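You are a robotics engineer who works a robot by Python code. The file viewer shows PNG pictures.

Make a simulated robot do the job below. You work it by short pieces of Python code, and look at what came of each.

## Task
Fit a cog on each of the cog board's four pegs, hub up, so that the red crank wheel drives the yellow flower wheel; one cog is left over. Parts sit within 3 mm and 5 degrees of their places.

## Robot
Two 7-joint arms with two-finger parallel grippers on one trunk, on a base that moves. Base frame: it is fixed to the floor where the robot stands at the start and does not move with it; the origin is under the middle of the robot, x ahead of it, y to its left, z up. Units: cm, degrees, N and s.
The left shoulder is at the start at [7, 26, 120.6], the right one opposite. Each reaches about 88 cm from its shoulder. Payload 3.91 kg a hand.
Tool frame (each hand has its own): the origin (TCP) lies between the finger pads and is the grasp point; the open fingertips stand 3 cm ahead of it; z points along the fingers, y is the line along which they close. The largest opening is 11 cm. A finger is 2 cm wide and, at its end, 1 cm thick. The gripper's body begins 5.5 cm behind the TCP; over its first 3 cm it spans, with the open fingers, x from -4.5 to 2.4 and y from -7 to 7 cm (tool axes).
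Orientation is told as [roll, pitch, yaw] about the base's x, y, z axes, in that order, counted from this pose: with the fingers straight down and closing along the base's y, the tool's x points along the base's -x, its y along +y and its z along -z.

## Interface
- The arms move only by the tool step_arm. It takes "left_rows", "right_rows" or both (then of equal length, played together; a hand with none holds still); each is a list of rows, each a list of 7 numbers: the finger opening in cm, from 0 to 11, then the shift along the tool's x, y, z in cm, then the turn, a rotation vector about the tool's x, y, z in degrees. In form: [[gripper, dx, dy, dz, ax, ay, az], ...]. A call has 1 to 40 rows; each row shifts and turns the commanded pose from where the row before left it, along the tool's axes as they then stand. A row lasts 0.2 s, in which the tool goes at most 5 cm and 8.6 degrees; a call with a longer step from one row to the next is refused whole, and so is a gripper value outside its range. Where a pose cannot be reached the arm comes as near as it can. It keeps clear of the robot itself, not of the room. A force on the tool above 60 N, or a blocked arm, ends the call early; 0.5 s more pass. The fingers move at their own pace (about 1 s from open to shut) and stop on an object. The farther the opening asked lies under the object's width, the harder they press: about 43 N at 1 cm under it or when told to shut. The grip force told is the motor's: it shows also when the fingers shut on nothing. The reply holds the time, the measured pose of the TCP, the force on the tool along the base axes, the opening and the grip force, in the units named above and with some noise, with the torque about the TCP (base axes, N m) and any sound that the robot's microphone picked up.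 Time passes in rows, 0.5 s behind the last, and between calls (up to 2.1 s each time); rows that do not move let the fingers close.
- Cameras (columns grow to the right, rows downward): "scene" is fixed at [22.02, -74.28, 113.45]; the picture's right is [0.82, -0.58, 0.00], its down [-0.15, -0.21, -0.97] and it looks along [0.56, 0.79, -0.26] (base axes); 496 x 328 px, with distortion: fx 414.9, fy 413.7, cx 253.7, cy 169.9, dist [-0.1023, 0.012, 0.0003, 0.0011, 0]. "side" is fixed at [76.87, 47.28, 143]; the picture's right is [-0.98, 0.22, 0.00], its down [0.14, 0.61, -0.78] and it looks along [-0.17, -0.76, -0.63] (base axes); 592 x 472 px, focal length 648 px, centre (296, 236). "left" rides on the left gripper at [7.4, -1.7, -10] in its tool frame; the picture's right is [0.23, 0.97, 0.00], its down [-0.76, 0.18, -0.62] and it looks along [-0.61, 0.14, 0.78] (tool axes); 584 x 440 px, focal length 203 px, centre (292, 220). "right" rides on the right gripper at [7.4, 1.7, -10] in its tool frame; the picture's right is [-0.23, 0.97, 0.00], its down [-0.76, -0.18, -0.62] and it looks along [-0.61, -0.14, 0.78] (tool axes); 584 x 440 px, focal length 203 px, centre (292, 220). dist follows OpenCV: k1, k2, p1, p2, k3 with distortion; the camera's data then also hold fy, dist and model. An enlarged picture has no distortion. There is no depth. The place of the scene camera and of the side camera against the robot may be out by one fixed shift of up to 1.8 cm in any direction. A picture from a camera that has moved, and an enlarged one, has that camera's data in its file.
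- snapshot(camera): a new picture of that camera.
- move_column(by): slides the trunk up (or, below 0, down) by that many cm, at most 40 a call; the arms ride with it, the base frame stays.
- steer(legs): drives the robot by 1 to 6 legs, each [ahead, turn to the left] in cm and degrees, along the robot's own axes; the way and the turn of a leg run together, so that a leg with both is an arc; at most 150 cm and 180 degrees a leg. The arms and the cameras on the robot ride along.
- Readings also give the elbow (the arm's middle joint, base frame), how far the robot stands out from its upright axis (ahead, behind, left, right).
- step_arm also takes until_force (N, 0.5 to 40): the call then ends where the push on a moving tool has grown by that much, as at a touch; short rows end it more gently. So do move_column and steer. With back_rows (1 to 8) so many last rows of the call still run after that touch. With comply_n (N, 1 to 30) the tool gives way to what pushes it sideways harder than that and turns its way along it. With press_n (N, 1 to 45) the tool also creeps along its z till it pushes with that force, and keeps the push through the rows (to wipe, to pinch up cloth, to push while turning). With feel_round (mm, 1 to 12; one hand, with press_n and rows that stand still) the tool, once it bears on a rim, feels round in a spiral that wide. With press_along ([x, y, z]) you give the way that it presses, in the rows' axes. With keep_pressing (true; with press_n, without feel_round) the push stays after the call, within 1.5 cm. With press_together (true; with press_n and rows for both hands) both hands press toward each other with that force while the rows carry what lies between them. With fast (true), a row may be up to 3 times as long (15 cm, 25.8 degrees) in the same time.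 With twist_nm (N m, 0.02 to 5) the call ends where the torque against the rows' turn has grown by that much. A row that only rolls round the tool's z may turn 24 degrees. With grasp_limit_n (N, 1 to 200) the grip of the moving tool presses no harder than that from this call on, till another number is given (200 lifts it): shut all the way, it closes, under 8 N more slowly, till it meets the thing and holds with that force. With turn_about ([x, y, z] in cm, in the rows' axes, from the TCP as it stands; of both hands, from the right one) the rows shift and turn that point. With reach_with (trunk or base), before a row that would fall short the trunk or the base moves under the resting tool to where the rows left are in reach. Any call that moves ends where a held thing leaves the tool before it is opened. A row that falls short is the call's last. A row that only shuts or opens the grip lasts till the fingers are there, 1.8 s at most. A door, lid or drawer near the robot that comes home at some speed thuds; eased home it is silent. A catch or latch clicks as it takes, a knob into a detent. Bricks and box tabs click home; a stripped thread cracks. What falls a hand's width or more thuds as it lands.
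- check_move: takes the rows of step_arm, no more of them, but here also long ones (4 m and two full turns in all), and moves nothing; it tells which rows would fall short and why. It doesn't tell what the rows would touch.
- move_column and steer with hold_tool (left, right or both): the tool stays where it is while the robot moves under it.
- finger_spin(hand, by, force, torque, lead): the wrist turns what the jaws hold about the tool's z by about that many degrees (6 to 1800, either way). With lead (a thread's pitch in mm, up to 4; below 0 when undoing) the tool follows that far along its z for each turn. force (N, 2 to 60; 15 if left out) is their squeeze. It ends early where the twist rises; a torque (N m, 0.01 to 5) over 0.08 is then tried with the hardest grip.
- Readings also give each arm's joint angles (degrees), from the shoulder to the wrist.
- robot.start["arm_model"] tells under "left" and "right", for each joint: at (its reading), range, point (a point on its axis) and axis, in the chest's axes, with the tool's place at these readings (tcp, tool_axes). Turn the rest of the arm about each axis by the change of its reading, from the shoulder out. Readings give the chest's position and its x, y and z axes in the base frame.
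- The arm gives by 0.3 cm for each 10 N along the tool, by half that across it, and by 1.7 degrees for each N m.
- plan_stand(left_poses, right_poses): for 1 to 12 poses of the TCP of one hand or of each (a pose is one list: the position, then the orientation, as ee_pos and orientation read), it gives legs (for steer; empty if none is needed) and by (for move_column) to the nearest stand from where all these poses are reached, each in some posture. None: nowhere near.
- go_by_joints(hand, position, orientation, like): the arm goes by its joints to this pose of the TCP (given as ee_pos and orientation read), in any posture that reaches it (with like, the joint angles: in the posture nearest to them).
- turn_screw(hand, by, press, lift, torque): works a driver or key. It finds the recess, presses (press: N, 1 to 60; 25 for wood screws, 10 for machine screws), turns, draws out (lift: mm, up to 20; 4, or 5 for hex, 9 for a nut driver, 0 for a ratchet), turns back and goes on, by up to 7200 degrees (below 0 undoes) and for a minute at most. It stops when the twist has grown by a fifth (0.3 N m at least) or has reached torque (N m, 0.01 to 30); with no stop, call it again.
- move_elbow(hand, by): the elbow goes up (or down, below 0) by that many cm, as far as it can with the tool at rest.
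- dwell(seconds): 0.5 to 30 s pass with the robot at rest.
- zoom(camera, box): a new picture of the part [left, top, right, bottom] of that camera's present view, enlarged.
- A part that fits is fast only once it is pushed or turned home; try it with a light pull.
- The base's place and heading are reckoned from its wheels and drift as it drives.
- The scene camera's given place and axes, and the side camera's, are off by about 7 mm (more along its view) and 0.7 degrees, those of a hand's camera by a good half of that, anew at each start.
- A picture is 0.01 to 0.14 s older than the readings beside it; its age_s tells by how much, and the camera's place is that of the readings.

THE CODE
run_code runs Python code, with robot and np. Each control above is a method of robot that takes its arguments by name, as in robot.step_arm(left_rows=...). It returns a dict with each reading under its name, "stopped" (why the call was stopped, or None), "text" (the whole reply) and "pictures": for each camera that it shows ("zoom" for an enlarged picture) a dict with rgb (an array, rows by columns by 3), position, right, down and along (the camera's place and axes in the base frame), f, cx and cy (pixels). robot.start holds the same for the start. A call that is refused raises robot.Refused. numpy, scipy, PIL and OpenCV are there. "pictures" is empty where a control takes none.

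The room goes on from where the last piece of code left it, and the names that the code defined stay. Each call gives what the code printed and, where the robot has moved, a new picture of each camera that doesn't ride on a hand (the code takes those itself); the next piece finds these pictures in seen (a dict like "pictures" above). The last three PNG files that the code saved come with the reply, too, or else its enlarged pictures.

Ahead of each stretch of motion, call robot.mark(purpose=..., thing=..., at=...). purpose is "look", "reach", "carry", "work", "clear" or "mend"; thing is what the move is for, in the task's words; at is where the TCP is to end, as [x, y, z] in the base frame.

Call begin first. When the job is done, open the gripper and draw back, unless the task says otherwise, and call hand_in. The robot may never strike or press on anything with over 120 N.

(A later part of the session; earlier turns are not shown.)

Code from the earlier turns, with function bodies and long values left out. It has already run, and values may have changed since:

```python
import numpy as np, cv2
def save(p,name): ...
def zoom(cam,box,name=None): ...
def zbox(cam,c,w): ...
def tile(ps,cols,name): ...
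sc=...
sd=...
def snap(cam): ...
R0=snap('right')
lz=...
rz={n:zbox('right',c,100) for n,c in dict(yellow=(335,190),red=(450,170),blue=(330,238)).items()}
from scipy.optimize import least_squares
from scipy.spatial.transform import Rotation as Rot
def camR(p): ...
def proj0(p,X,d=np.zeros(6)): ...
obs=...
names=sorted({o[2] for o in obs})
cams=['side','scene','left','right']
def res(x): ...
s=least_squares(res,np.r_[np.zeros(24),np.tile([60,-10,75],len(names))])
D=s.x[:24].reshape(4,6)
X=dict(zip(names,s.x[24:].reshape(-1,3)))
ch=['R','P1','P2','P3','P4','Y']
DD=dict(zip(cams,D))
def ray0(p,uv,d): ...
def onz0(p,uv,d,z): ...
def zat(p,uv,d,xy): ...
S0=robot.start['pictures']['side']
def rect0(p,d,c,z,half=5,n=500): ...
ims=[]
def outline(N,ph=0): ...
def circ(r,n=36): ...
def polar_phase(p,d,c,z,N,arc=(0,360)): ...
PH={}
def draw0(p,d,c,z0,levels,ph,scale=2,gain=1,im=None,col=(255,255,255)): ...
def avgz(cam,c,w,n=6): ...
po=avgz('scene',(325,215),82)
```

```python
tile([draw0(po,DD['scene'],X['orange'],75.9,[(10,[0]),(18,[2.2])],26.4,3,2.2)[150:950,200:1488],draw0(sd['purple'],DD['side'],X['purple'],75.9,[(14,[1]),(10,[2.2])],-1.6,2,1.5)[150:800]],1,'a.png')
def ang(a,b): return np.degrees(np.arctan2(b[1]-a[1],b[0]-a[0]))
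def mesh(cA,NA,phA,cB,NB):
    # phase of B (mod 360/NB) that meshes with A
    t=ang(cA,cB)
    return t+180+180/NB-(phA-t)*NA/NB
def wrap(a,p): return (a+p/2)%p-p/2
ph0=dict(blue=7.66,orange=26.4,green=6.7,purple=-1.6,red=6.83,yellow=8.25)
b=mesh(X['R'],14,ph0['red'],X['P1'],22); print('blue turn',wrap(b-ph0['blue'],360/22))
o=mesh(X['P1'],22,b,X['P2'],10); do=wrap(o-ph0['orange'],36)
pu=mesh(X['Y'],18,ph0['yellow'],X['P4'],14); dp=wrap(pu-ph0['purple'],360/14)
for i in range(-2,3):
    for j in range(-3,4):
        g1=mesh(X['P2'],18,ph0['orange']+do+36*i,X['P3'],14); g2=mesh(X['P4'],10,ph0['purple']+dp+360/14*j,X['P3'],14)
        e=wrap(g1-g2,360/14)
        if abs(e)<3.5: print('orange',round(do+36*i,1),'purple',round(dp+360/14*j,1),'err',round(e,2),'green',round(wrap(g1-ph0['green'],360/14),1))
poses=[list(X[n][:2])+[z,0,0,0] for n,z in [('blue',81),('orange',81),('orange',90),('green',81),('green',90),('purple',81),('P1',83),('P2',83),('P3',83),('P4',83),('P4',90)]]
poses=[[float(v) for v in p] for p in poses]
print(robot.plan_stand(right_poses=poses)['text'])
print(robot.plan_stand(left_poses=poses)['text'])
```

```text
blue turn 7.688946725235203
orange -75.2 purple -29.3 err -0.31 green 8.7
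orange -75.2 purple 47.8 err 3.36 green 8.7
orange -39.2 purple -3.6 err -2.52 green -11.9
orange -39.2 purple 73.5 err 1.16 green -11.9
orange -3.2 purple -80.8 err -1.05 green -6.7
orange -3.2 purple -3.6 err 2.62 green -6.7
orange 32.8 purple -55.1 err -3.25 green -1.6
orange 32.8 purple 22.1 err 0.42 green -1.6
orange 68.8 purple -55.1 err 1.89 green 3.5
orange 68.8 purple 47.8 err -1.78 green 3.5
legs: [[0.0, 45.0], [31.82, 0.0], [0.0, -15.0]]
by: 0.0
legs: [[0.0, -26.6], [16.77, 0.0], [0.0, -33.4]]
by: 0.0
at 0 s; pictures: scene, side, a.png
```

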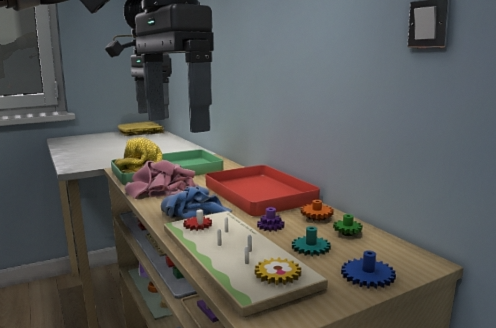

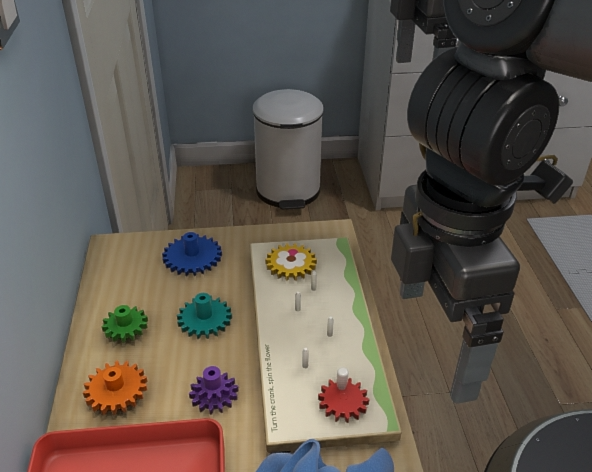

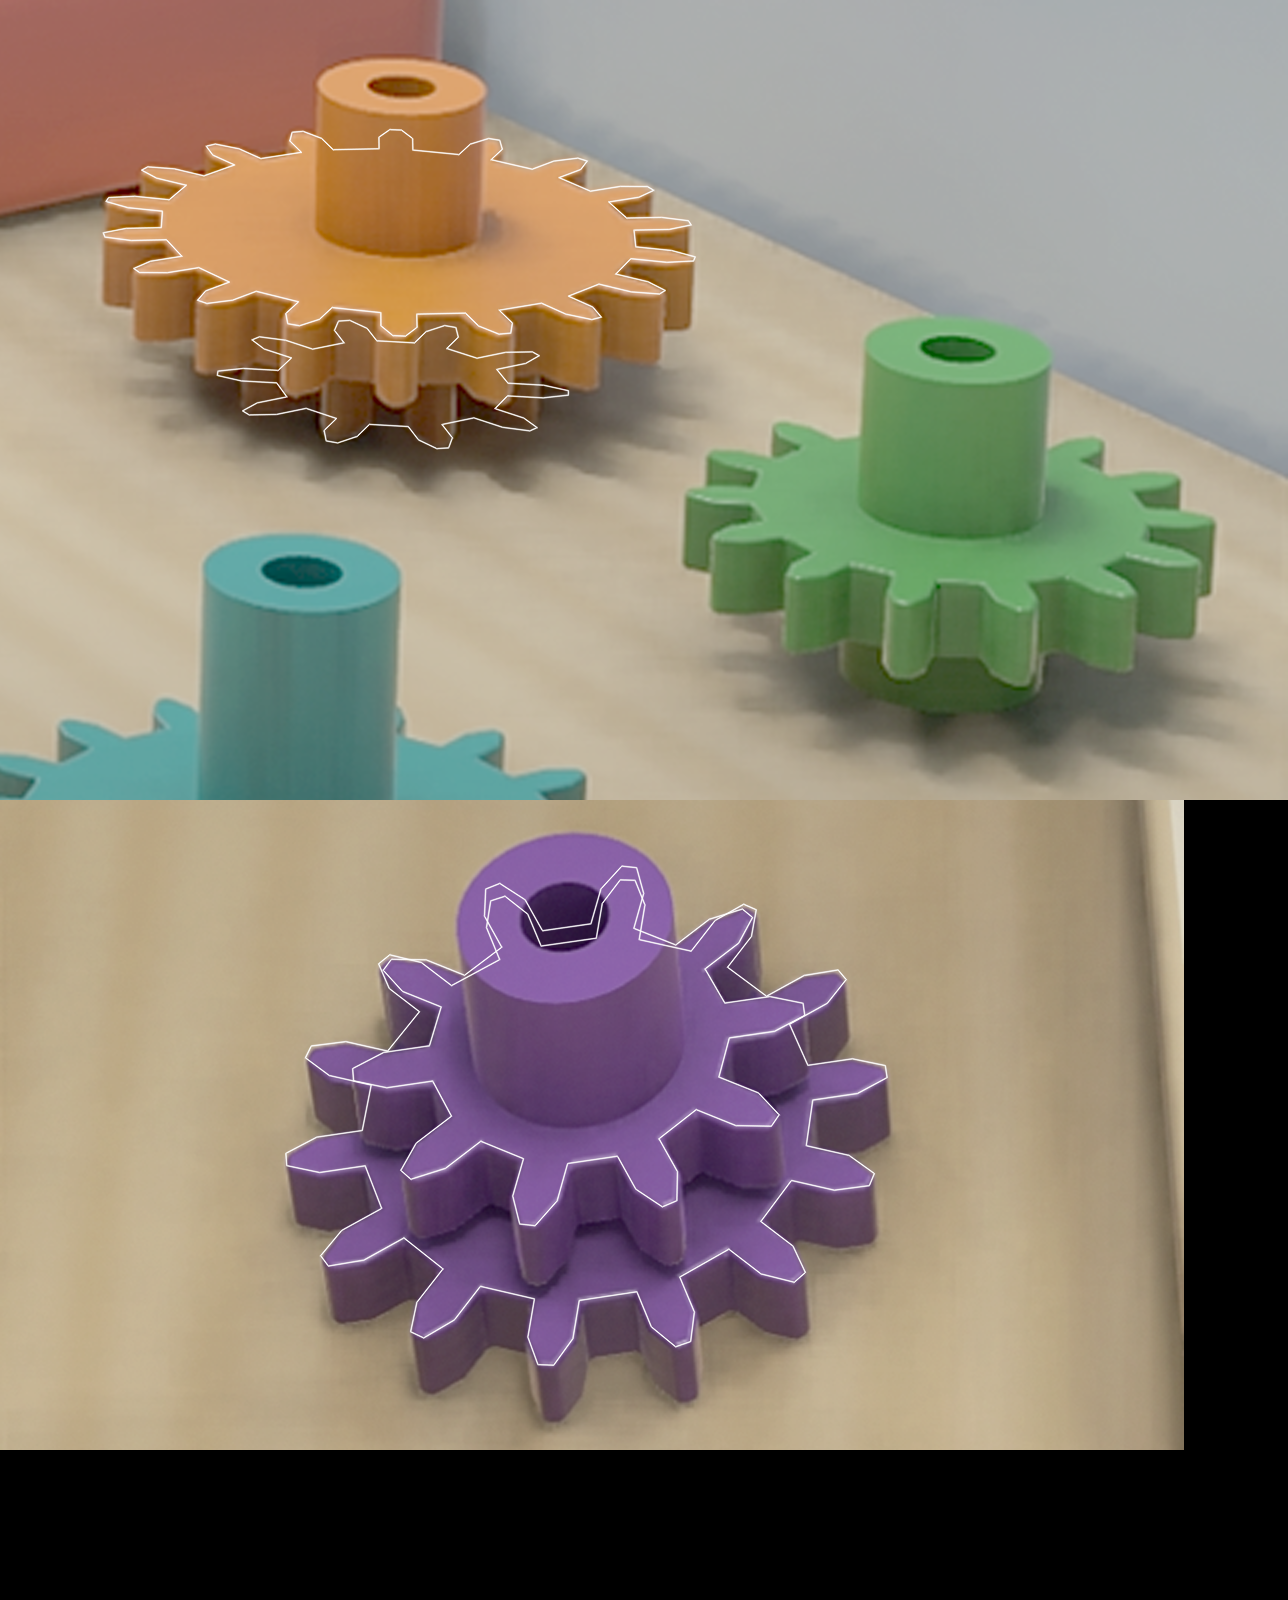

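```python
AM=robot.start['arm_model']
def fk(q,hand='right',pts=False):
    m=AM[hand]; R=np.eye(3); t=np.zeros(3); P=[]
    for i in range(7):
        a=np.array(m['axis'][i]); a/=np.linalg.norm(a); p=np.array(m['point'][i])
        P.append(R@p+t)
        Ri=Rot.from_rotvec(a*np.radians(q[i]-m['at'][i])).as_matrix()
        t=R@(p-Ri@p)+t; R=R@Ri
    out=(R@np.array(m['tcp'])+t,R@np.array(m['tool_axes']).T)
    return out+(np.array(P),) if pts else out
RD=np.diag([-1.,1,-1])
def Rof(o): return Rot.from_euler('xyz',o,degrees=True).as_matrix()@RD
def ik(pos,R,q0,hand='right',w=0.01):
    rg=np.array(AM[hand]['range'])
    def f(q):
        p,Rq=fk(q,hand); return np.r_[p-pos,np.degrees(Rot.from_matrix(Rq@R.T).as_rotvec())*0.5,w*(q-q0)]
    s=least_squares(f,np.clip(q0,rg[:,0]+.01,rg[:,1]-.01),bounds=(rg[:,0],rg[:,1]),max_nfev=60)
    return s.x,np.linalg.norm(s.fun[:6])
def stand(a,t):
    th=np.radians(t); return np.array([a*np.sin(th)/th,a*(1-np.cos(th))/th])
for a,t,by,yaw in [(17,20,0,20),(17,20,0,45),(17,20,0,0),(17,30,0,30)]:
    c=np.r_[stand(a,t),120.7+by]; Rb=Rot.from_euler('z',t,degrees=True).as_matrix(); q=np.array(AM['right']['at'])
    print(a,t,by,yaw,c)
    for n,z in [('purple',81),('P4',88),('P4',83),('blue',81),('P1',88),('P1',83),('orange',81),('P2',88),('P2',83),('green',81),('P3',83)]:
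        q,e=ik(Rb.T@(np.r_[X[n][:2],z]-c),Rb.T@Rof([0,0,yaw]),q)
        print('  ',n,z,q.round(0),round(e,2),(Rb@fk(q,pts=True)[2][3]+c).round(0))
```

```text
17 20 0 20 [ 16.657   2.937 120.7  ]
   purple 81 [  90.   31. -120.   90.  -60.   -0.  149.] 0.02 [ 70. -24. 119.]
   P4 88 [ 101.   58. -124.  139.  -69.  -14.  166.] 0.02 [ 63. -40. 123.]
   P4 83 [  93.   57. -126.  133.  -63.  -21.  161.] 0.01 [ 64. -40. 120.]
   blue 81 [  96.   64. -130.   92.  -56.    2.  117.] 0.03 [ 61. -44. 121.]
   P1 88 [ 84.  39. -96. 121. -84.  -8. 172.] 0.57 [ 69. -28. 117.]
   P1 83 [ 79.  37. -98. 117. -81. -15. 169.] 0.0 [ 68. -28. 114.]
   orange 81 [  86.   24. -117.   52.  -64.   14.  122.] 0.08 [ 70. -19. 117.]
   P2 88 [  95.   45. -116.  132.  -69.  -10.  172.] 2.19 [ 68. -33. 122.]
   P2 83 [ 76.  45. -98. 129. -81. -19. 172.] 0.84 [ 67. -33. 113.]
   green 81 [  85.   39. -112.   62.  -65.    8.  115.] 0.06 [ 69. -29. 117.]
   P3 83 [  87.   52. -114.  126.  -69.  -17.  161.] 0.04 [ 65. -37. 118.]
17 20 0 45 [ 16.657   2.937 120.7  ]
   purple 81 [  92.   30. -123.   91.  -58.    1.  125.] 0.02 [ 70. -23. 120.]
   P4 88 [ 104.   57. -129.  139.  -66.  -14.  141.] 0.02 [ 64. -40. 124.]
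   P4 83 [  96.   56. -130.  133.  -61.  -21.  136.] 0.0 [ 64. -39. 121.]
   blue 81 [  99.   63. -135.   92.  -53.    3.   93.] 0.03 [ 61. -43. 121.]
   P1 88 [ 102.   33. -124.  123.  -61.   -6.  151.] 0.03 [ 69. -25. 126.]
   P1 83 [  96.   31. -126.  119.  -58.  -11.  148.] 0.0 [ 70. -24. 122.]
   orange 81 [  93.   20. -141.   59.  -45.   26.  113.] 0.06 [ 70. -17. 120.]
   P2 88 [ 111.   31. -142.  135.  -48.  -13.  155.] 0.04 [ 68. -25. 130.]
   P2 83 [ 103.   30. -143.  130.  -45.  -18.  152.] 0.0 [ 69. -24. 126.]
   green 81 [  97.   33. -147.   70.  -40.   22.  109.] 0.05 [ 69. -26. 122.]
   P3 83 [ 106.   41. -147.  127.  -44.  -15.  138.] 0.03 [ 68. -31. 126.]
17 20 0 0 [ 16.657   2.937 120.7  ]
   purple 81 [  89.   32. -117.   90.  -62.   -1.  168.] 0.01 [ 70. -24. 119.]
   P4 88 [ 115.   58. -147.  135.  -51.  -12.  172.] 3.13 [ 62. -41. 128.]
   P4 83 [  88.   62. -119.  130.  -64.  -19.  172.] 1.94 [ 62. -42. 119.]
   blue 81 [  92.   65. -122.   91.  -59.    0.  135.] 0.03 [ 61. -44. 120.]
   P1 88 [ 77.  43. -87. 112. -84.  -6. 172.] 5.73 [ 67. -31. 114.]
   P1 83 [ 68.  41. -84. 110. -84. -15. 172.] 4.19 [ 67. -31. 110.]
   orange 81 [  81.   25. -102.   46.  -73.    4.  133.] 0.08 [ 70. -19. 114.]
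   P2 88 [ 71.  54. -82. 125. -84.  -9. 172.] 6.92 [ 64. -38. 113.]
   P2 83 [ 61.  51. -78. 122. -84. -18. 172.] 5.28 [ 63. -37. 108.]
   green 81 [ 76.  40. -91.  58. -76.  -3. 127.] 0.06 [ 68. -30. 113.]
   P3 83 [ 65.  57. -82. 123. -84. -17. 172.] 1.9 [ 62. -40. 111.]
17 30 0 30 [ 16.234   4.35  120.7  ]
   purple 81 [  91.   49. -122.  101.  -60.   -5.  141.] 0.02 [ 72. -24. 120.]
   P4 88 [ 107.   78. -130.  144.  -73.  -16.  152.] 0.19 [ 62. -41. 122.]
   P4 83 [  96.   75. -132.  138.  -63.  -25.  146.] 0.01 [ 64. -40. 120.]
   blue 81 [ 100.   83. -132.   95.  -58.   -1.  101.] 0.03 [ 60. -43. 120.]
   P1 88 [ 103.   49. -126.  133.  -65.  -11.  168.] 0.04 [ 72. -25. 125.]
   P1 83 [  95.   48. -127.  128.  -60.  -17.  164.] 0.0 [ 72. -24. 121.]
   orange 81 [  95.   41. -136.   72.  -50.   16.  126.] 0.04 [ 73. -19. 121.]
   P2 88 [ 110.   51. -142.  143.  -57.  -19.  171.] 0.04 [ 71. -27. 127.]
   P2 83 [ 101.   50. -142.  138.  -52.  -25.  166.] 0.0 [ 72. -26. 123.]
   green 81 [ 101.   52. -147.   79.  -43.   15.  120.] 0.04 [ 71. -27. 123.]
   P3 83 [ 107.   63. -147.  133.  -52.  -21.  149.] 0.03 [ 68. -34. 124.]
at 0 s; pictures: none, as the robot has not moved
```

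```python
w1=zoom('scene',[370,0,490,80]); w2=zoom('side',[0,0,125,100]); w3=zoom('side',[60,100,260,260]); w4=zoom('scene',[70,0,280,139])
tile([w1,w2,w3,w4],2,'a.png')
```

```text
at 0 s; pictures: a.png
```

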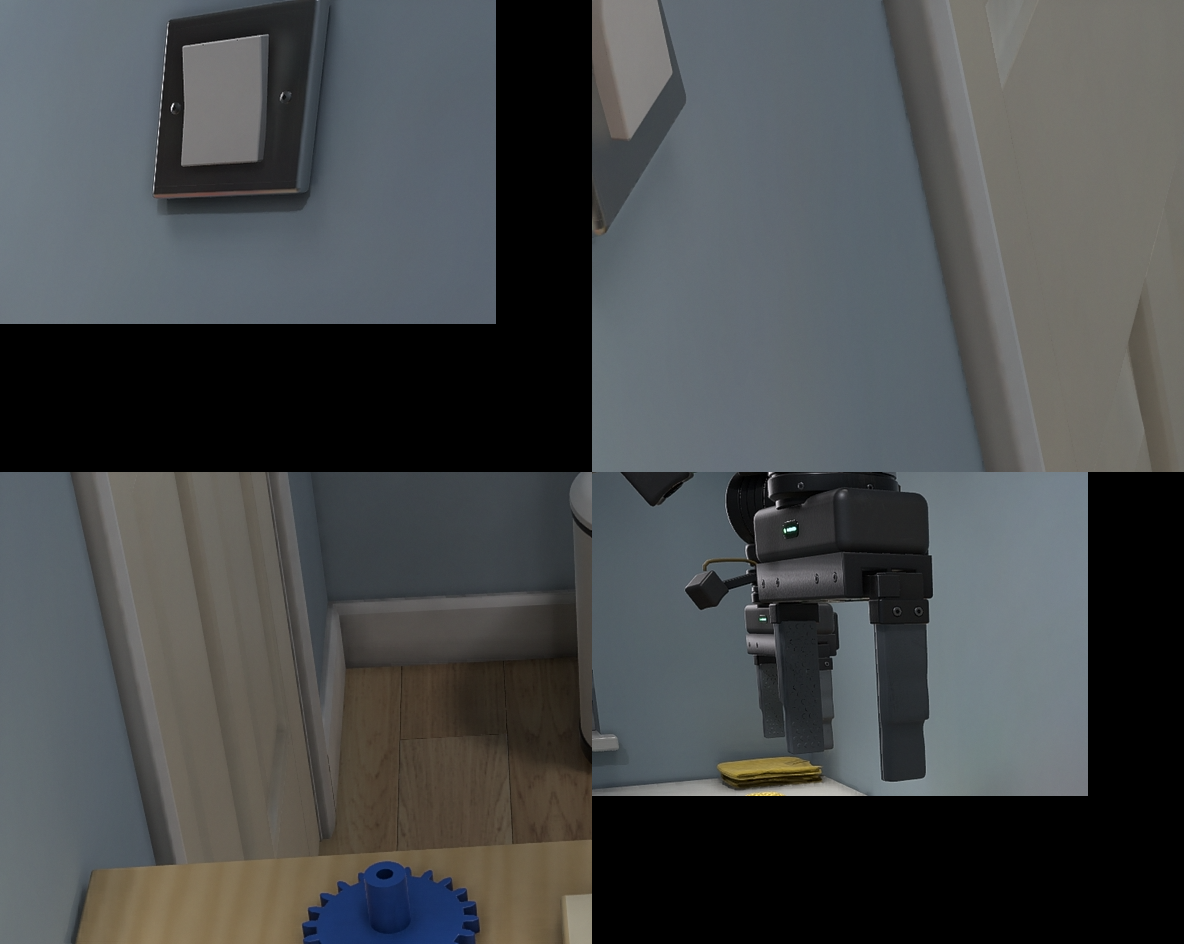

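```python
def tri(rays):
    A=np.zeros((3,3));b=np.zeros(3)
    for o,v in rays:
        M=np.eye(3)-np.outer(v,v);A+=M;b+=M@o
    x=np.linalg.solve(A,b); return x,[round(float(np.linalg.norm(np.cross(x-o,v))),3) for o,v in rays]
print(tri([ray0(w1,(302,191),DD['scene']),ray0(w2,(94,103),DD['side'])]))
print(tri([ray0(w1,(154,196),DD['scene']),ray0(w2,(13,233),DD['side'])]))
print('room corner',onz0(w3,(346,668-472),DD['side'],0),onz0(w3,(334,834-472),DD['side'],0))
# hand's shape, from the left hand in the side picture
hz=zoom('side',[360,150,592,410])
im=hz['rgb'].copy()
p=np.array(robot.start['left_ee_pos']);R=Rof(robot.start['left_orientation'])
def poly(im,pp,d,P,col=(0,255,0),s=1):
    uv=(proj0(pp,P,d)+.5)*s-.5; cv2.polylines(im,[np.round(uv*16).astype(np.int32)],True,col,1,cv2.LINE_AA,4)
im=cv2.resize(im,None,fx=2,fy=2)
for z in (-5.5,-8.5): poly(im,hz,DD['side'],p+np.array([[-4.5,-7,z],[2.4,-7,z],[2.4,7,z],[-4.5,7,z]])@R.T,s=2)
for s_ in (1,-1): poly(im,hz,DD['side'],p+np.array([[-1,5.5*s_,3],[1,5.5*s_,3],[1,6.5*s_,3],[-1,6.5*s_,3]])@R.T,s=2)
im2=cv2.resize(w4['rgb'],None,fx=2,fy=2); p=np.array(robot.start['right_ee_pos']);R=Rof(robot.start['right_orientation'])
for z in (-5.5,-8.5): poly(im2,w4,DD['scene'],p+np.array([[-4.5,-7,z],[2.4,-7,z],[2.4,7,z],[-4.5,7,z]])@R.T,s=2)
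for s_ in (1,-1): poly(im2,w4,DD['scene'],p+np.array([[-1,5.5*s_,3],[1,5.5*s_,3],[1,6.5*s_,3],[-1,6.5*s_,3]])@R.T,s=2)
tile([im,im2],1,'a.png')
```

```text
(array([ 93.567, -32.952, 114.884]), [0.072, 0.072])
(array([ 94.424, -24.567, 114.958]), [0.05, 0.05])
room corner [  76.721 -180.944    0.   ] [  80.918 -143.338    0.   ]
at 0 s; pictures: a.png
```

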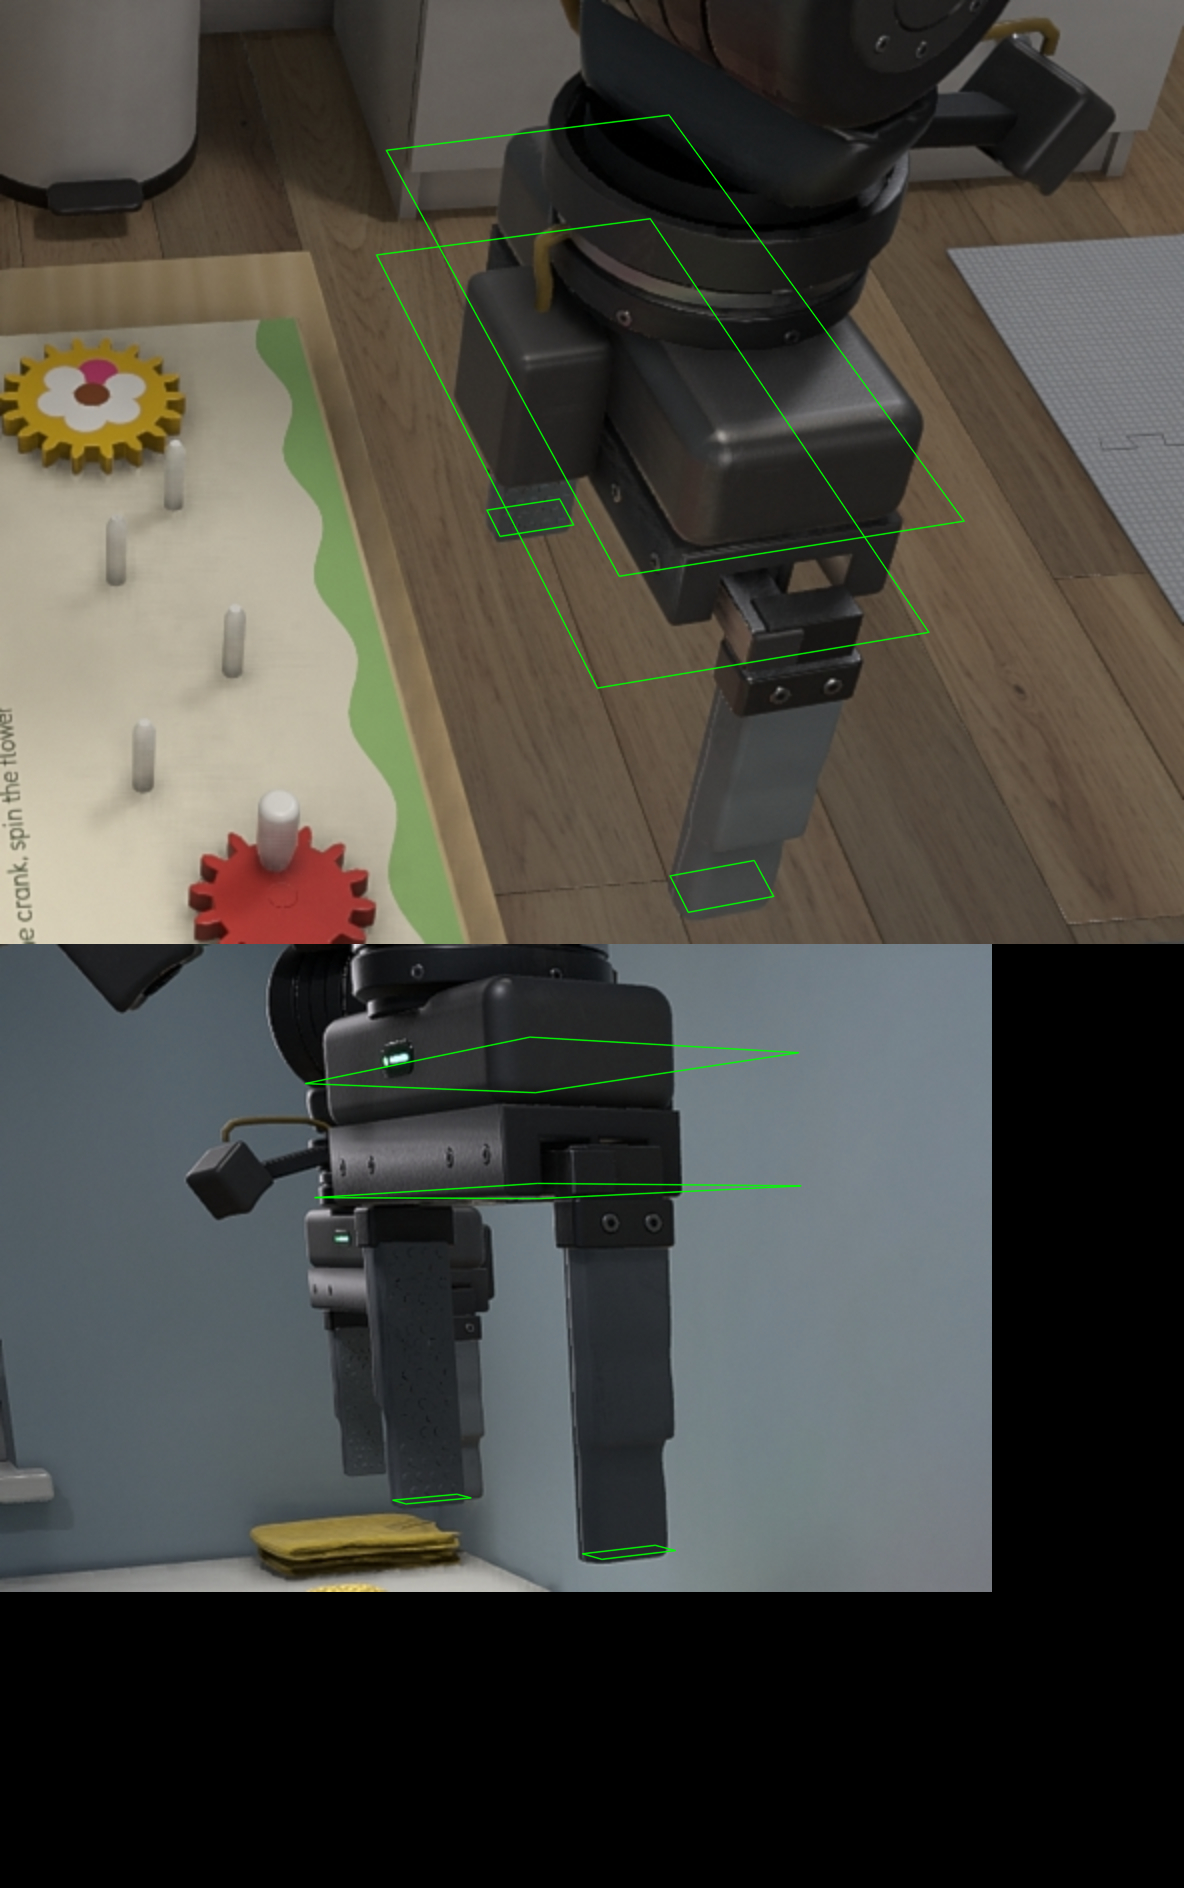

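```python
robot.mark(purpose='reach',thing='purple cog',at=[67.1,-6.8,108.3])
r=robot.steer(legs=[[16,22]]); print(r['text'])
r=robot.snapshot(camera='right'); print(r['text']); R1=r['pictures']['right']; save(R1,'a.png')
```

```text
clock: 1.7
left_ee_pos: [64.19, 36.18, 104.28]
left_orientation: [0.1, -0.1, 21.5]
left_force: [-0.2, -1.1, -0.4]
left_wrist_torque: [-0.01, -0.01, 0.0]
left_opening: 11.0
left_gripper_force: 0.0
left_joint angles: [108.3, 13.5, -103.6, 81.3, -83.7, 19.1, 156.8]
left_elbow: [43.54, 48.44, 131.76]
right_ee_pos: [66.95, -7.45, 108.3]
right_orientation: [0.2, -0.1, 21.5]
right_force: [0.5, -0.4, 0.6]
right_wrist_torque: [0.03, -0.01, 0.01]
right_opening: 11.0
right_gripper_force: 0.0
right_joint angles: [121.5, 42.7, -104.5, 123.1, -83.7, 23.1, 168.7]
right_elbow: [64.73, -31.05, 135.61]
trunk travel left (down, up): [-71.6, 22.4]
robot x, y, heading: [15.05, 2.94, 21.5]
stands out: [62.4, 28.4, 39.0, 57.0]
chest position: [15.47, 2.65, 120.65]
chest axes: [[0.93, 0.3675, 0.0026], [-0.3675, 0.93, 0.0019], [-0.0017, -0.0027, 1.0]]
taken
at 2 s; pictures: scene, side, a.png
```

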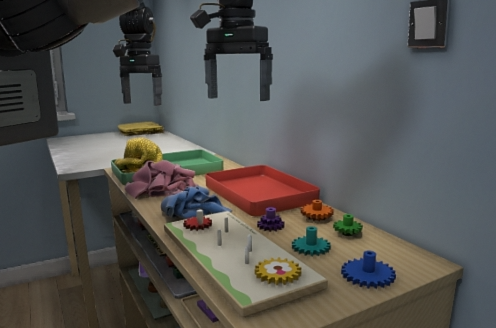

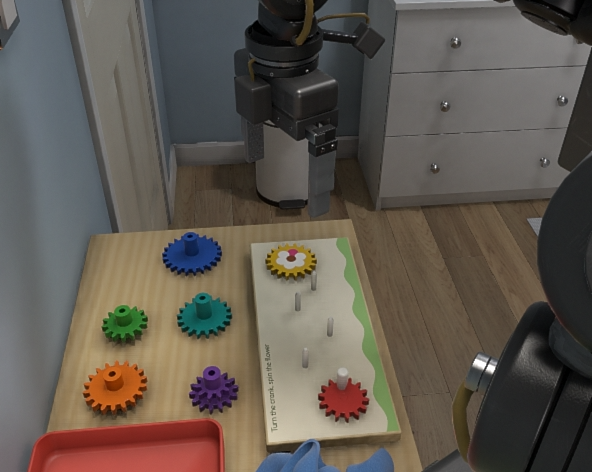

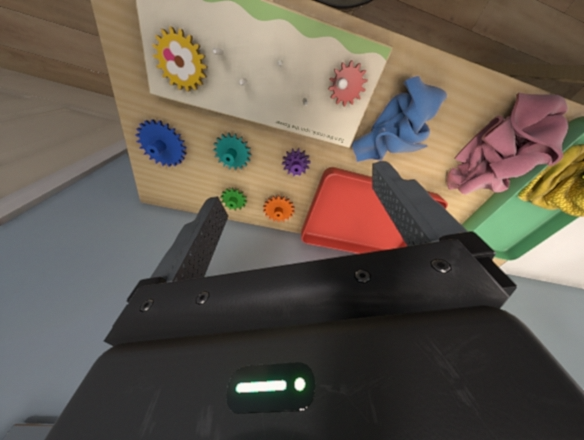

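```python
def zat3(cam,P,full,d,w=None):
    W,H={'scene':(496,328),'side':(592,472),'left':(584,440),'right':(584,440)}[cam]
    w=w or W/6; h=w*H/W
    uv=proj0(full,P,d)[0]
    if 'dist' in full:
        x=(uv[0]-full['cx'])/full['f'];y=(uv[1]-full['cy'])/full['fy'];r2=x*x+y*y;k=1+full['dist'][0]*r2+full['dist'][1]*r2*r2
        uv=np.array([full['cx']+full['f']*x*k,full['cy']+full['fy']*y*k])
    uv=np.clip(uv,[w/2+.01,h/2+.01],[W-w/2-.01,H-h/2-.01])
    return zbox(cam,[float(uv[0]),float(uv[1])],w)
FULL={c:robot.start['pictures'][c] for c in ('scene','side')}
r1={n:zat3('right',X[n],R1,DD['right']) for n in names}
ims=[]
for n in names:
    uv=proj0(r1[n],X[n],DD['right'])[0]; print(n,uv)
    ims.append(cv2.resize(r1[n]['rgb'][160:280,232:352],None,fx=3,fy=3,interpolation=cv2.INTER_CUBIC))
tile(ims,4,'a.png')
print({k:v for k,v in R1.items() if k!='rgb'})
for i in range(4):
    q=snap('right');print(q['position'],q['along'].tolist())
T1=np.array([66.95,-7.45,108.3]);O1=[0.2,-0.1,21.5]
fs=[]
for cam in ('scene','side','right'):
    for s_ in (1,-1):
        P=T1+Rof(O1)@np.array([0,5.8*s_,2.5]); z=zat3(cam,P,FULL.get(cam,R1),DD[cam]); z['im']=np.clip(255*(z['rgb']/255.)**0.7,0,255).astype(np.uint8)
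        poly(z['im'],z,DD[cam],T1+np.array([[-1,5.5*s_,3],[1,5.5*s_,3],[1,6.5*s_,3],[-1,6.5*s_,3]])@Rof(O1).T)
        fs.append(z)
tile([z['im'] for z in fs],2,'b.png')
```

```text
P1 [292.082 219.94 ]
P2 [292.046 220.148]
P3 [292.016 220.069]
P4 [292.13  220.146]
R [292.068 220.309]
Y [292.053 220.033]
blue [292.248 220.093]
green [292.088 219.974]
orange [291.999 219.97 ]
purple [291.872 220.032]
teal [292.277 220.165]
{'position': array([ 59.53,  -8.38, 118.41]), 'right': array([-0.146,  0.989,  0.003]), 'down': array([0.773, 0.113, 0.624]), 'along': array([ 0.617,  0.094, -0.781]), 'f': 203.0, 'cx': 292.0, 'cy': 220.0, 'age_s': 0.048}
[ 59.53  -8.38 118.41] [0.6171, 0.0936, -0.7813]
[ 59.53  -8.38 118.41] [0.6171, 0.0936, -0.7813]
[ 59.53  -8.38 118.41] [0.6171, 0.0936, -0.7813]
[ 59.53  -8.38 118.41] [0.6171, 0.0936, -0.7813]
at 2 s; pictures: a.png, b.png
```

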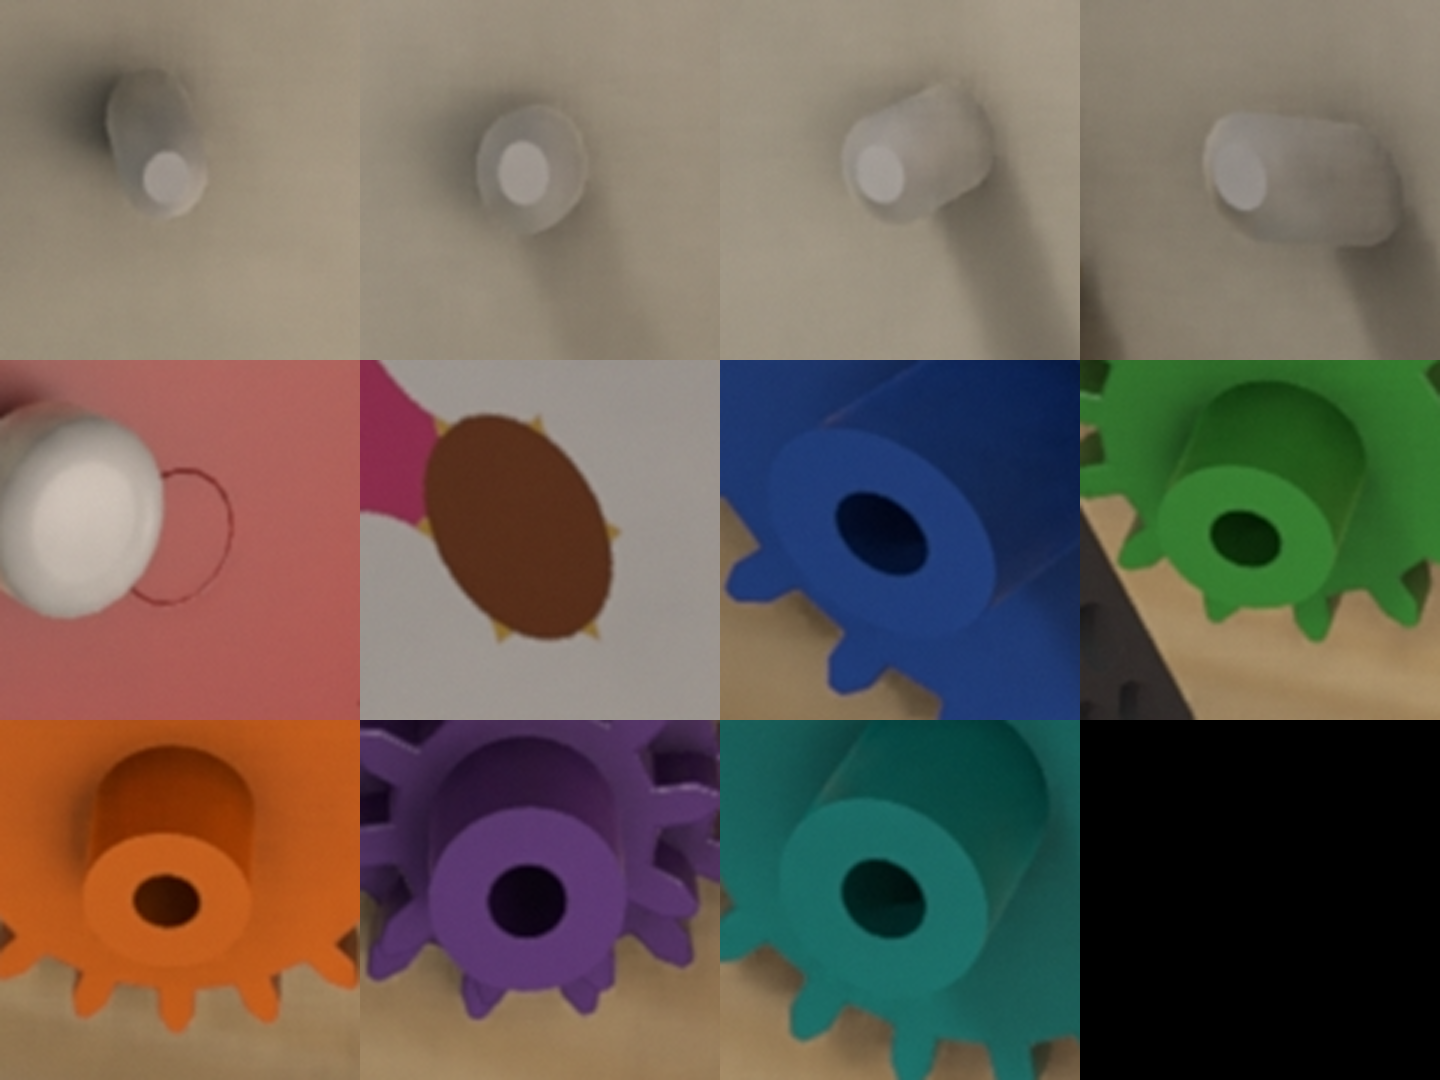

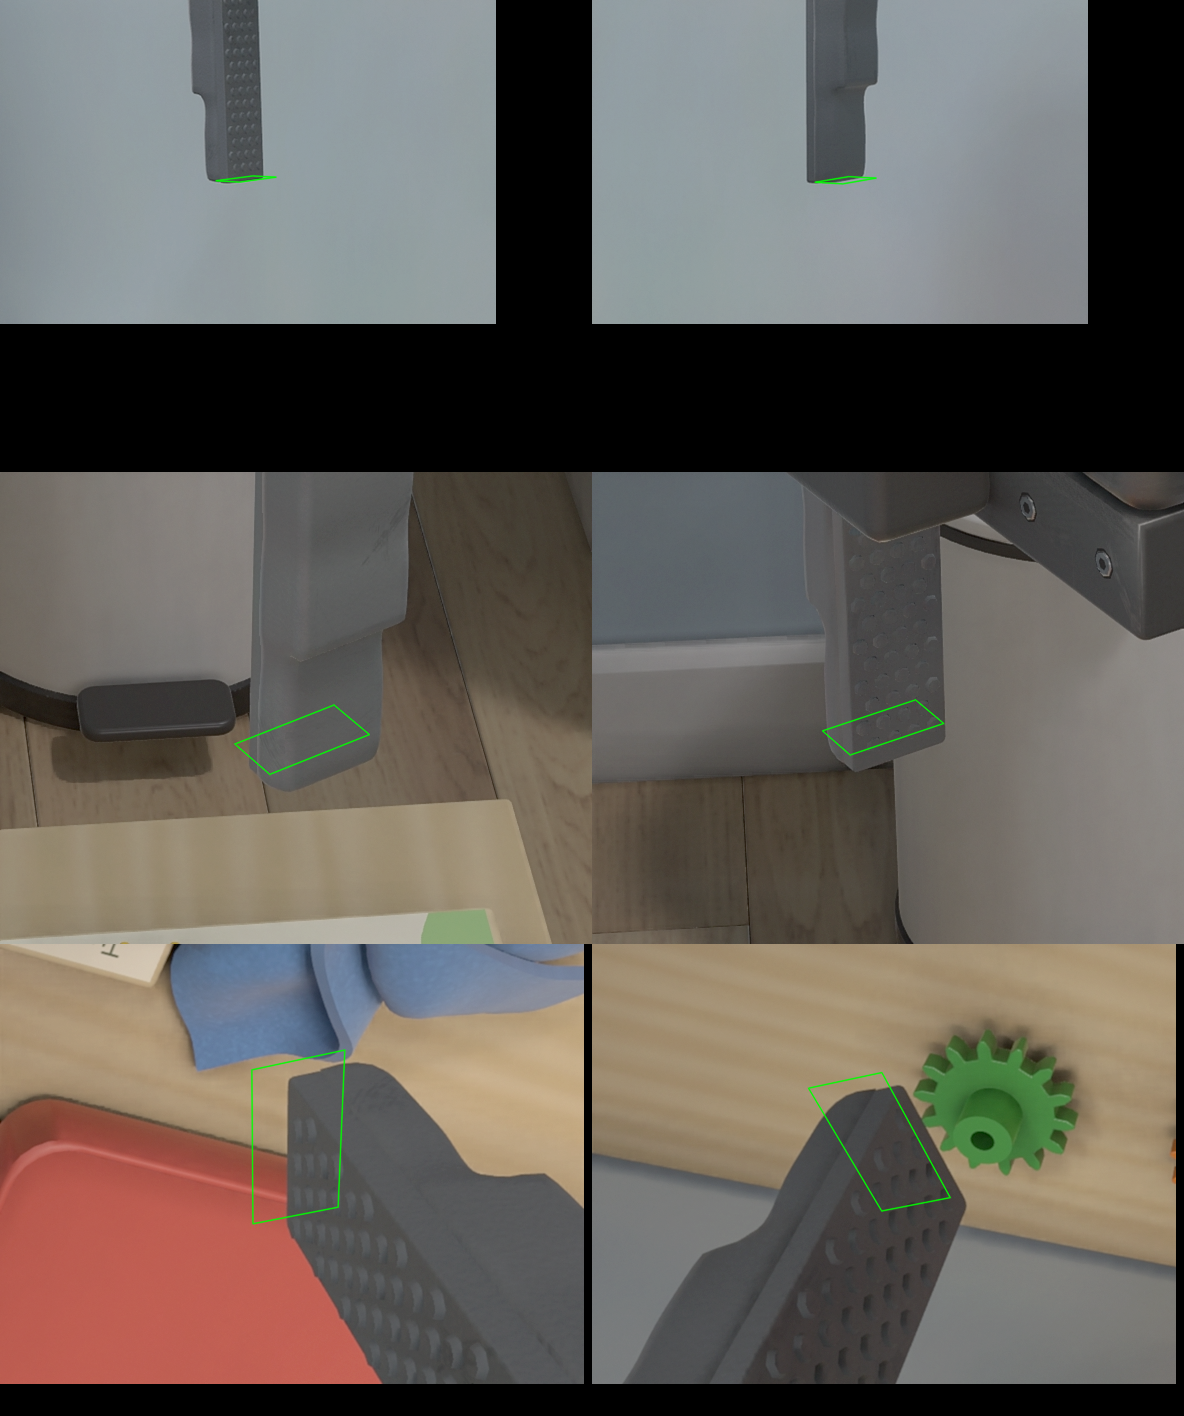

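```python
t3=dict(P1=(166,177.5),P2=(523,173),P3=(880,173.5),P4=(1240,176),R=(175,537),Y=(518,527),blue=(881.5,534),green=(1245,538),orange=(166.5,900.5),purple=(527,901),teal=(883.5,898))
STOPS={0:dict(right=(np.array(robot.start['right_ee_pos']),Rof(robot.start['right_orientation'])),left=(np.array(robot.start['left_ee_pos']),Rof(robot.start['left_orientation']))),1:dict(right=(T1,Rof(O1)))}
OBS=[(c,p,n,uv,0,1.0) for c,p,n,uv in obs]
for n,(u,v) in t3.items(): OBS.append(('right',r1[n],n,(232+(u%360+.5)/3-.5,160+(v%360+.5)/3-.5),1,0.7))
for cam,k,t,uv in [('right',4,(1,5.5),(289,134)),('right',4,(-1,5.5),(287,282)),('right',5,(1,-5.5),(312,141)),('right',5,(-1,-5.5),(375,260)),
  ('side',3,(-1,-5.5),(263,300)),('side',3,(1,-5.5),(353,269)),('side',2,(-1,5.5),(249,294)),('scene',0,(1,5.5),(227,180)),('scene',0,(-1,5.5),(263.5,177.5)),('scene',1,(1,-5.5),(215,182))]:
    OBS.append((cam,fs[k],t,uv,1,2.0 if cam!='scene' else 1.0))
def rv(v): return Rot.from_rotvec(np.radians(v)).as_matrix()
def campose(cam,p,C,stop=None,dstop=None):
    # true camera (position, R rows) in the working frame
    R=camR(p); o=np.array(p['position'],float); d=C[cam]
    if cam in ('scene','side'): return o+d[:3],R@rv(d[3:]).T
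    o=o+d[:3]@R; R=rv(d[3:]).T@R
    if dstop is not None:
        c=STOPS[stop][cam][0]; Q=rv(dstop[3:]); o=c+Q@(o-c)+dstop[:3]; R=R@Q.T
    if stop==0:
        Q=rv(C['odo'][3:]); o=Q@o+C['odo'][:3]; R=R@Q.T
    return o,R
def pj(p,o,R,P):
    q=(np.atleast_2d(P)-o)@R.T; return np.c_[p['cx']+p['f']*q[:,0]/q[:,2],p['cy']+p['f']*q[:,1]/q[:,2]]
def unpack(x):
    C=dict(zip(cams+['odo'],x[:30].reshape(5,6))); C['fg']=x[30:33]
    Xn=dict(zip(names,x[33:33+3*len(names)].reshape(-1,3))); S=dict(zip(STOPS,x[33+3*len(names):].reshape(-1,6)))
    return C,Xn,S
def res2(x):
    C,Xn,S=unpack(x); r=[]; cache={}
    for cam,p,n,uv,st,sg in OBS:
        key=(cam,st)
        if key not in cache: cache[key]=campose(cam,p,C,st,S[st])
        o,R=cache[key]
        if isinstance(n,str): P=Xn[n]
        else:
            c,Rt=STOPS[st]['right']; P=c+S[st][:3]+rv(S[st][3:])@Rt@np.array([n[0]*(1+C['fg'][0]),n[1]+np.sign(n[1])*C['fg'][1],3+C['fg'][2]])
        r+=list((pj(p,o,R,P)[0]-uv)/sg)
    for c in cams:
        s=(1.2,0.6) if c in('scene','side') else (0.3,0.3); r+=list(C[c][:3]/s[0])+list(C[c][3:]/s[1])
    r+=list(C['odo']/[.5,.5,.03,.02,.02,.5])+list(C['fg']/[.05,.05,.1])
    for st in S: r+=list(S[st]/[.03,.03,.03,.05,.05,.05])
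    for grp in (['P1','P2','P3','P4'],['purple','orange','green','teal','blue'],['R','Y']):
        z=np.array([Xn[n][2] for n in grp]); r+=list((z-z.mean())/(0.01 if len(grp)>2 else .05))
    return np.array(r)
def BA():
    global C,X,S
    s=least_squares(res2,np.r_[np.zeros(33),np.concatenate([X[n] for n in names]),np.zeros(6*len(STOPS))],loss='soft_l1')
    C,X,S=unpack(s.x)
    for k in C: print(k,C[k])
    for n in names: print(n,X[n])
    print(S); print(s.fun[:2*len(OBS)].round(1))
    print([round(float(np.linalg.norm((X[ch[i]]-X[ch[i+1]])[:2])),3) for i in range(5)])
BA()
```

```text
side [ 1.422  0.443  0.432 -0.028  0.332  0.142]
scene [ 0.651  0.281 -0.683  0.345  0.359 -0.586]
left [-0.293 -0.007 -0.273 -0.01  -0.306 -0.129]
right [-0.264 -0.324 -0.085 -0.187 -0.268  0.142]
odo [ 0.046  0.015  0.003  0.    -0.002 -0.188]
fg [-0.033  0.098  0.008]
P1 [64.756 -5.644 81.083]
P2 [ 60.226 -10.268  81.082]
P3 [ 63.42  -15.889  81.086]
P4 [ 60.201 -19.539  81.085]
R [61.487  0.854 78.87 ]
Y [ 62.262 -25.658  78.882]
blue [ 76.845 -32.972  79.999]
green [ 87.419 -18.63   79.999]
orange [88.782 -7.735 79.999]
purple [76.777 -5.267 80.001]
teal [ 76.437 -18.79   80.   ]
{0: array([ 0.   ,  0.   ,  0.003,  0.003, -0.004, -0.002]), 1: array([-0.001, -0.   , -0.003, -0.005, -0.004,  0.005])}
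[ 0.3 -0.1 -0.2  0.5 -0.5 -0.5 -0.1 -0.2 -0.   0.7  0.   0.   0.1 -0.4 -0.1  0.3 -0.1 -0.1  0.1 -0.1  0.3  0.2  0.  -0.1 -0.1  0.1 -0.2  0.1  0.1 -0.   0.6
  0.1 -0.2 -0.3  0.1  0.2 -0.2 -0.6  0.1 -0.7 -0.1  0.8 -0.1  0.2 -0.2 -0.5  0.4  4.3 -0.3  0.   0.3 -0.7 -1.8  0.4  0.7 -0.2  0.1 -0.3  0.1  0.  -0.3  0.
  0.5 -0.3 -0.4  0.   0.   0.3 -0.4 -0.2  0.4  0.2  0.1 -0.1  0.3 -0.1  0.1 -0.1 -0.2 -0.6 -0.2  0.2  0.   0.4 -0.1  0.1  0.1  0.1 -0.   0.  -0.3 -0.1  0.1
  0.  -0.2  0.2  0.1  0.2 -0.4 -0.4  0.6 -0.2 -0.1 -0.4 -0.1 -0.4  0.2  0.4  1.2  1.4 -0.3 -0.8 -0.4 -0.2]
[7.274, 6.473, 6.465, 4.866, 6.457]
at 2 s; pictures: none, as the robot has not moved
```

```python
from scipy.spatial.transform import Slerp
CUR=dict(p=T1.copy(),R=Rof(O1),g=11.0)
def smooth_path(pts,rad=3.0):
    pts=[np.array(p,float) for p in pts]; out=[pts[0]]
    for i in range(1,len(pts)-1):
        a,b,c=pts[i-1:i+2]; la,lc=np.linalg.norm(a-b),np.linalg.norm(c-b)
        ra=min(rad,la*.5); rc=min(rad,lc*.5)
        A=b+(a-b)/la*ra;Cc=b+(c-b)/lc*rc
        out+=[(1-t)**2*A+2*t*(1-t)*b+t*t*Cc for t in np.linspace(0,1,12)]
    out.append(pts[-1]); return np.array(out)
def mkrows(way,R1,g=None,v=2.5,n=None,rad=3.0,rot=(0,1),grip=(0,1),start=None):
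    st=start or CUR
    P=smooth_path([st['p']]+list(way),rad); s=np.r_[0,np.cumsum(np.linalg.norm(np.diff(P,axis=0),axis=1))]; L=s[-1]
    rvv=Rot.from_matrix(st['R'].T@R1).as_rotvec(); g=st['g'] if g is None else g
    n=n or int(max(2,np.ceil(L/v),np.ceil(np.degrees(np.linalg.norm(rvv))/5/(rot[1]-rot[0]))))
    rows=[];p=st['p'];R=st['R']
    for k in range(1,n+1):
        t=k/n;u=t*t*(3-2*t)
        pk=np.array([np.interp(u*L,s,P[:,j]) for j in range(3)]) if L>1e-6 else p
        Rk=st['R']@Rot.from_rotvec(rvv*np.clip((u-rot[0])/(rot[1]-rot[0]),0,1)).as_matrix()
        gk=st['g']+(g-st['g'])*np.clip((u-grip[0])/(grip[1]-grip[0]),0,1)
        rows.append([float(x) for x in np.r_[gk,R.T@(pk-p),np.degrees(Rot.from_matrix(R.T@Rk).as_rotvec())]]);p,R=pk,Rk
    return rows,dict(p=p,R=R,g=g)
def show(r):
    print('t',r['clock'],'pos',r['right_ee_pos'],'ori',r['right_orientation'],'F',r['right_force'],'T',r['right_wrist_torque'],'open',r['right_opening'],r['right_gripper_force'],'stop',r['stopped']); print('  q',r['right_joint angles'],'chest',r['chest position'],[l for l in r['text'].split('\n') if not l.startswith(('left_','right_','clock','trunk','robot x','stands','chest'))])
def go(way,R1,g=None,kw={},**k):
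    global CUR,LAST
    rows,end=mkrows(way,R1,g,**k); r=robot.step_arm(right_rows=rows,**kw); LAST=r; show(r)
    CUR=end
    if r['stopped']: CUR=dict(p=np.array(r['right_ee_pos']),R=Rof(r['right_orientation']),g=end['g'])
    print('  cmd',end['p']); return r
def Yw(y): return Rof([0,0,y])
def at(n,z): return np.r_[X[n][:2],z]
rows,e=mkrows([at('purple',91),at('purple',84.5)],Yw(30),4.5,rad=6,grip=(0,.7))
rows2,e2=mkrows([at('purple',89),at('P4',89),at('P4',83.3)],Yw(52),start=e)
print(len(rows),robot.check_move(right_rows=rows+rows2)['text'])
```

```text
11 every row is in reach
at 2 s; pictures: scene, side
```

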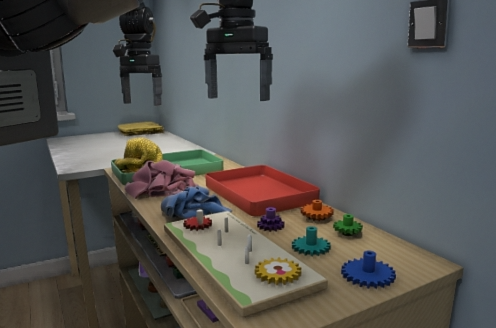

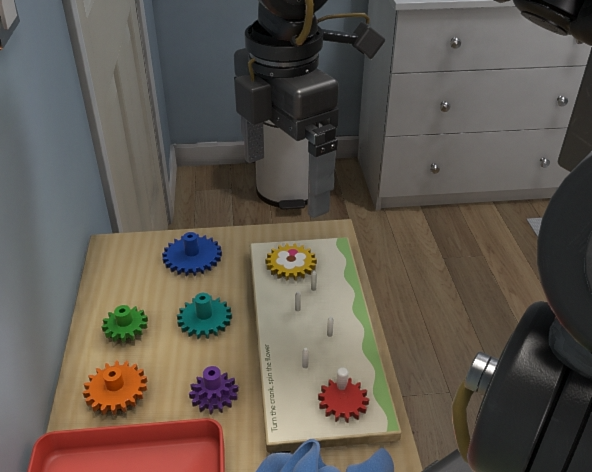

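```python
robot.mark(purpose='reach',thing='purple cog',at=[float(v) for v in at('purple',81.3)])
r=go([at('purple',91),at('purple',84.3)],Yw(30),4.5,rad=6,grip=(0,.7))
def Z(cam,P,w=None):
    W,H={'scene':(496,328),'side':(592,472),'left':(584,440),'right':(584,440)}[cam]
    full=FULL.get(cam) or snap(cam); w=w or W/6; h=w*H/W
    o,R=campose(cam,full,C); uv=pj(full,o,R,P)[0]
    if 'dist' in full:
        x=(uv[0]-full['cx'])/full['f'];y=(uv[1]-full['cy'])/full['f'];r2=x*x+y*y;k=1+full['dist'][0]*r2+full['dist'][1]*r2*r2
        uv=np.array([full['cx']+full['f']*x*k,full['cy']+full['fy']*y*k])
    uv=np.clip(uv,[w/2+.01,h/2+.01],[W-w/2-.01,H-h/2-.01])
    z=zbox(cam,[float(uv[0]),float(uv[1])],w); z['o'],z['R']=campose(cam,z,C); z['cam']=cam
    z['im']=np.clip(255*(z['rgb']/255.)**0.75,0,255).astype(np.uint8); return z
def PJ(z,P): return pj(z,z['o'],z['R'],P)
def PL(z,P,col=(0,255,0),closed=True): cv2.polylines(z['im'],[np.round(PJ(z,P)*16).astype(np.int32)],closed,col,1,cv2.LINE_AA,4)
def fingers(z,r):
    T=np.array(r['right_ee_pos']);R=Rof(r['right_orientation']);h=r['right_opening']/2+C['fg'][1]
    for s_ in (1,-1): PL(z,T+np.array([[-.97,h*s_,1],[-.97,h*s_,3],[.97,h*s_,3],[.97,h*s_,1]])@R.T,closed=False)
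def ring(c,rad): return np.c_[circ(rad),np.zeros(36)]+c
def pregrasp_view(n,r):
    zs=[Z('side',X[n]),Z('scene',X[n]),Z('right',X[n],130)]
    for z in zs: fingers(z,r); PL(z,ring(X[n],1.1),(255,255,255)); PL(z,ring(X[n],.45),(255,255,255))
    tile([z['im'] for z in zs]+[snap('right')],2,'a.png'); return zs
zs=pregrasp_view('purple',r)
```

```text
t 4.4 pos [76.83, -5.13, 84.3] ori [0.0, 0.1, 29.9] F [-0.5, 0.2, -0.3] T [-0.02, 0.01, -0.02] open 4.49 0.0 stop None
  q [95.8, 34.0, -122.2, 92.9, -61.0, 3.4, 140.0] chest [15.65, 3.05, 120.51] ["right joints allow a turn about the tool's z of: [30.0, -320.0]"]
  cmd [76.777 -5.267 84.3  ]
at 4 s; pictures: scene, side, a.png
```

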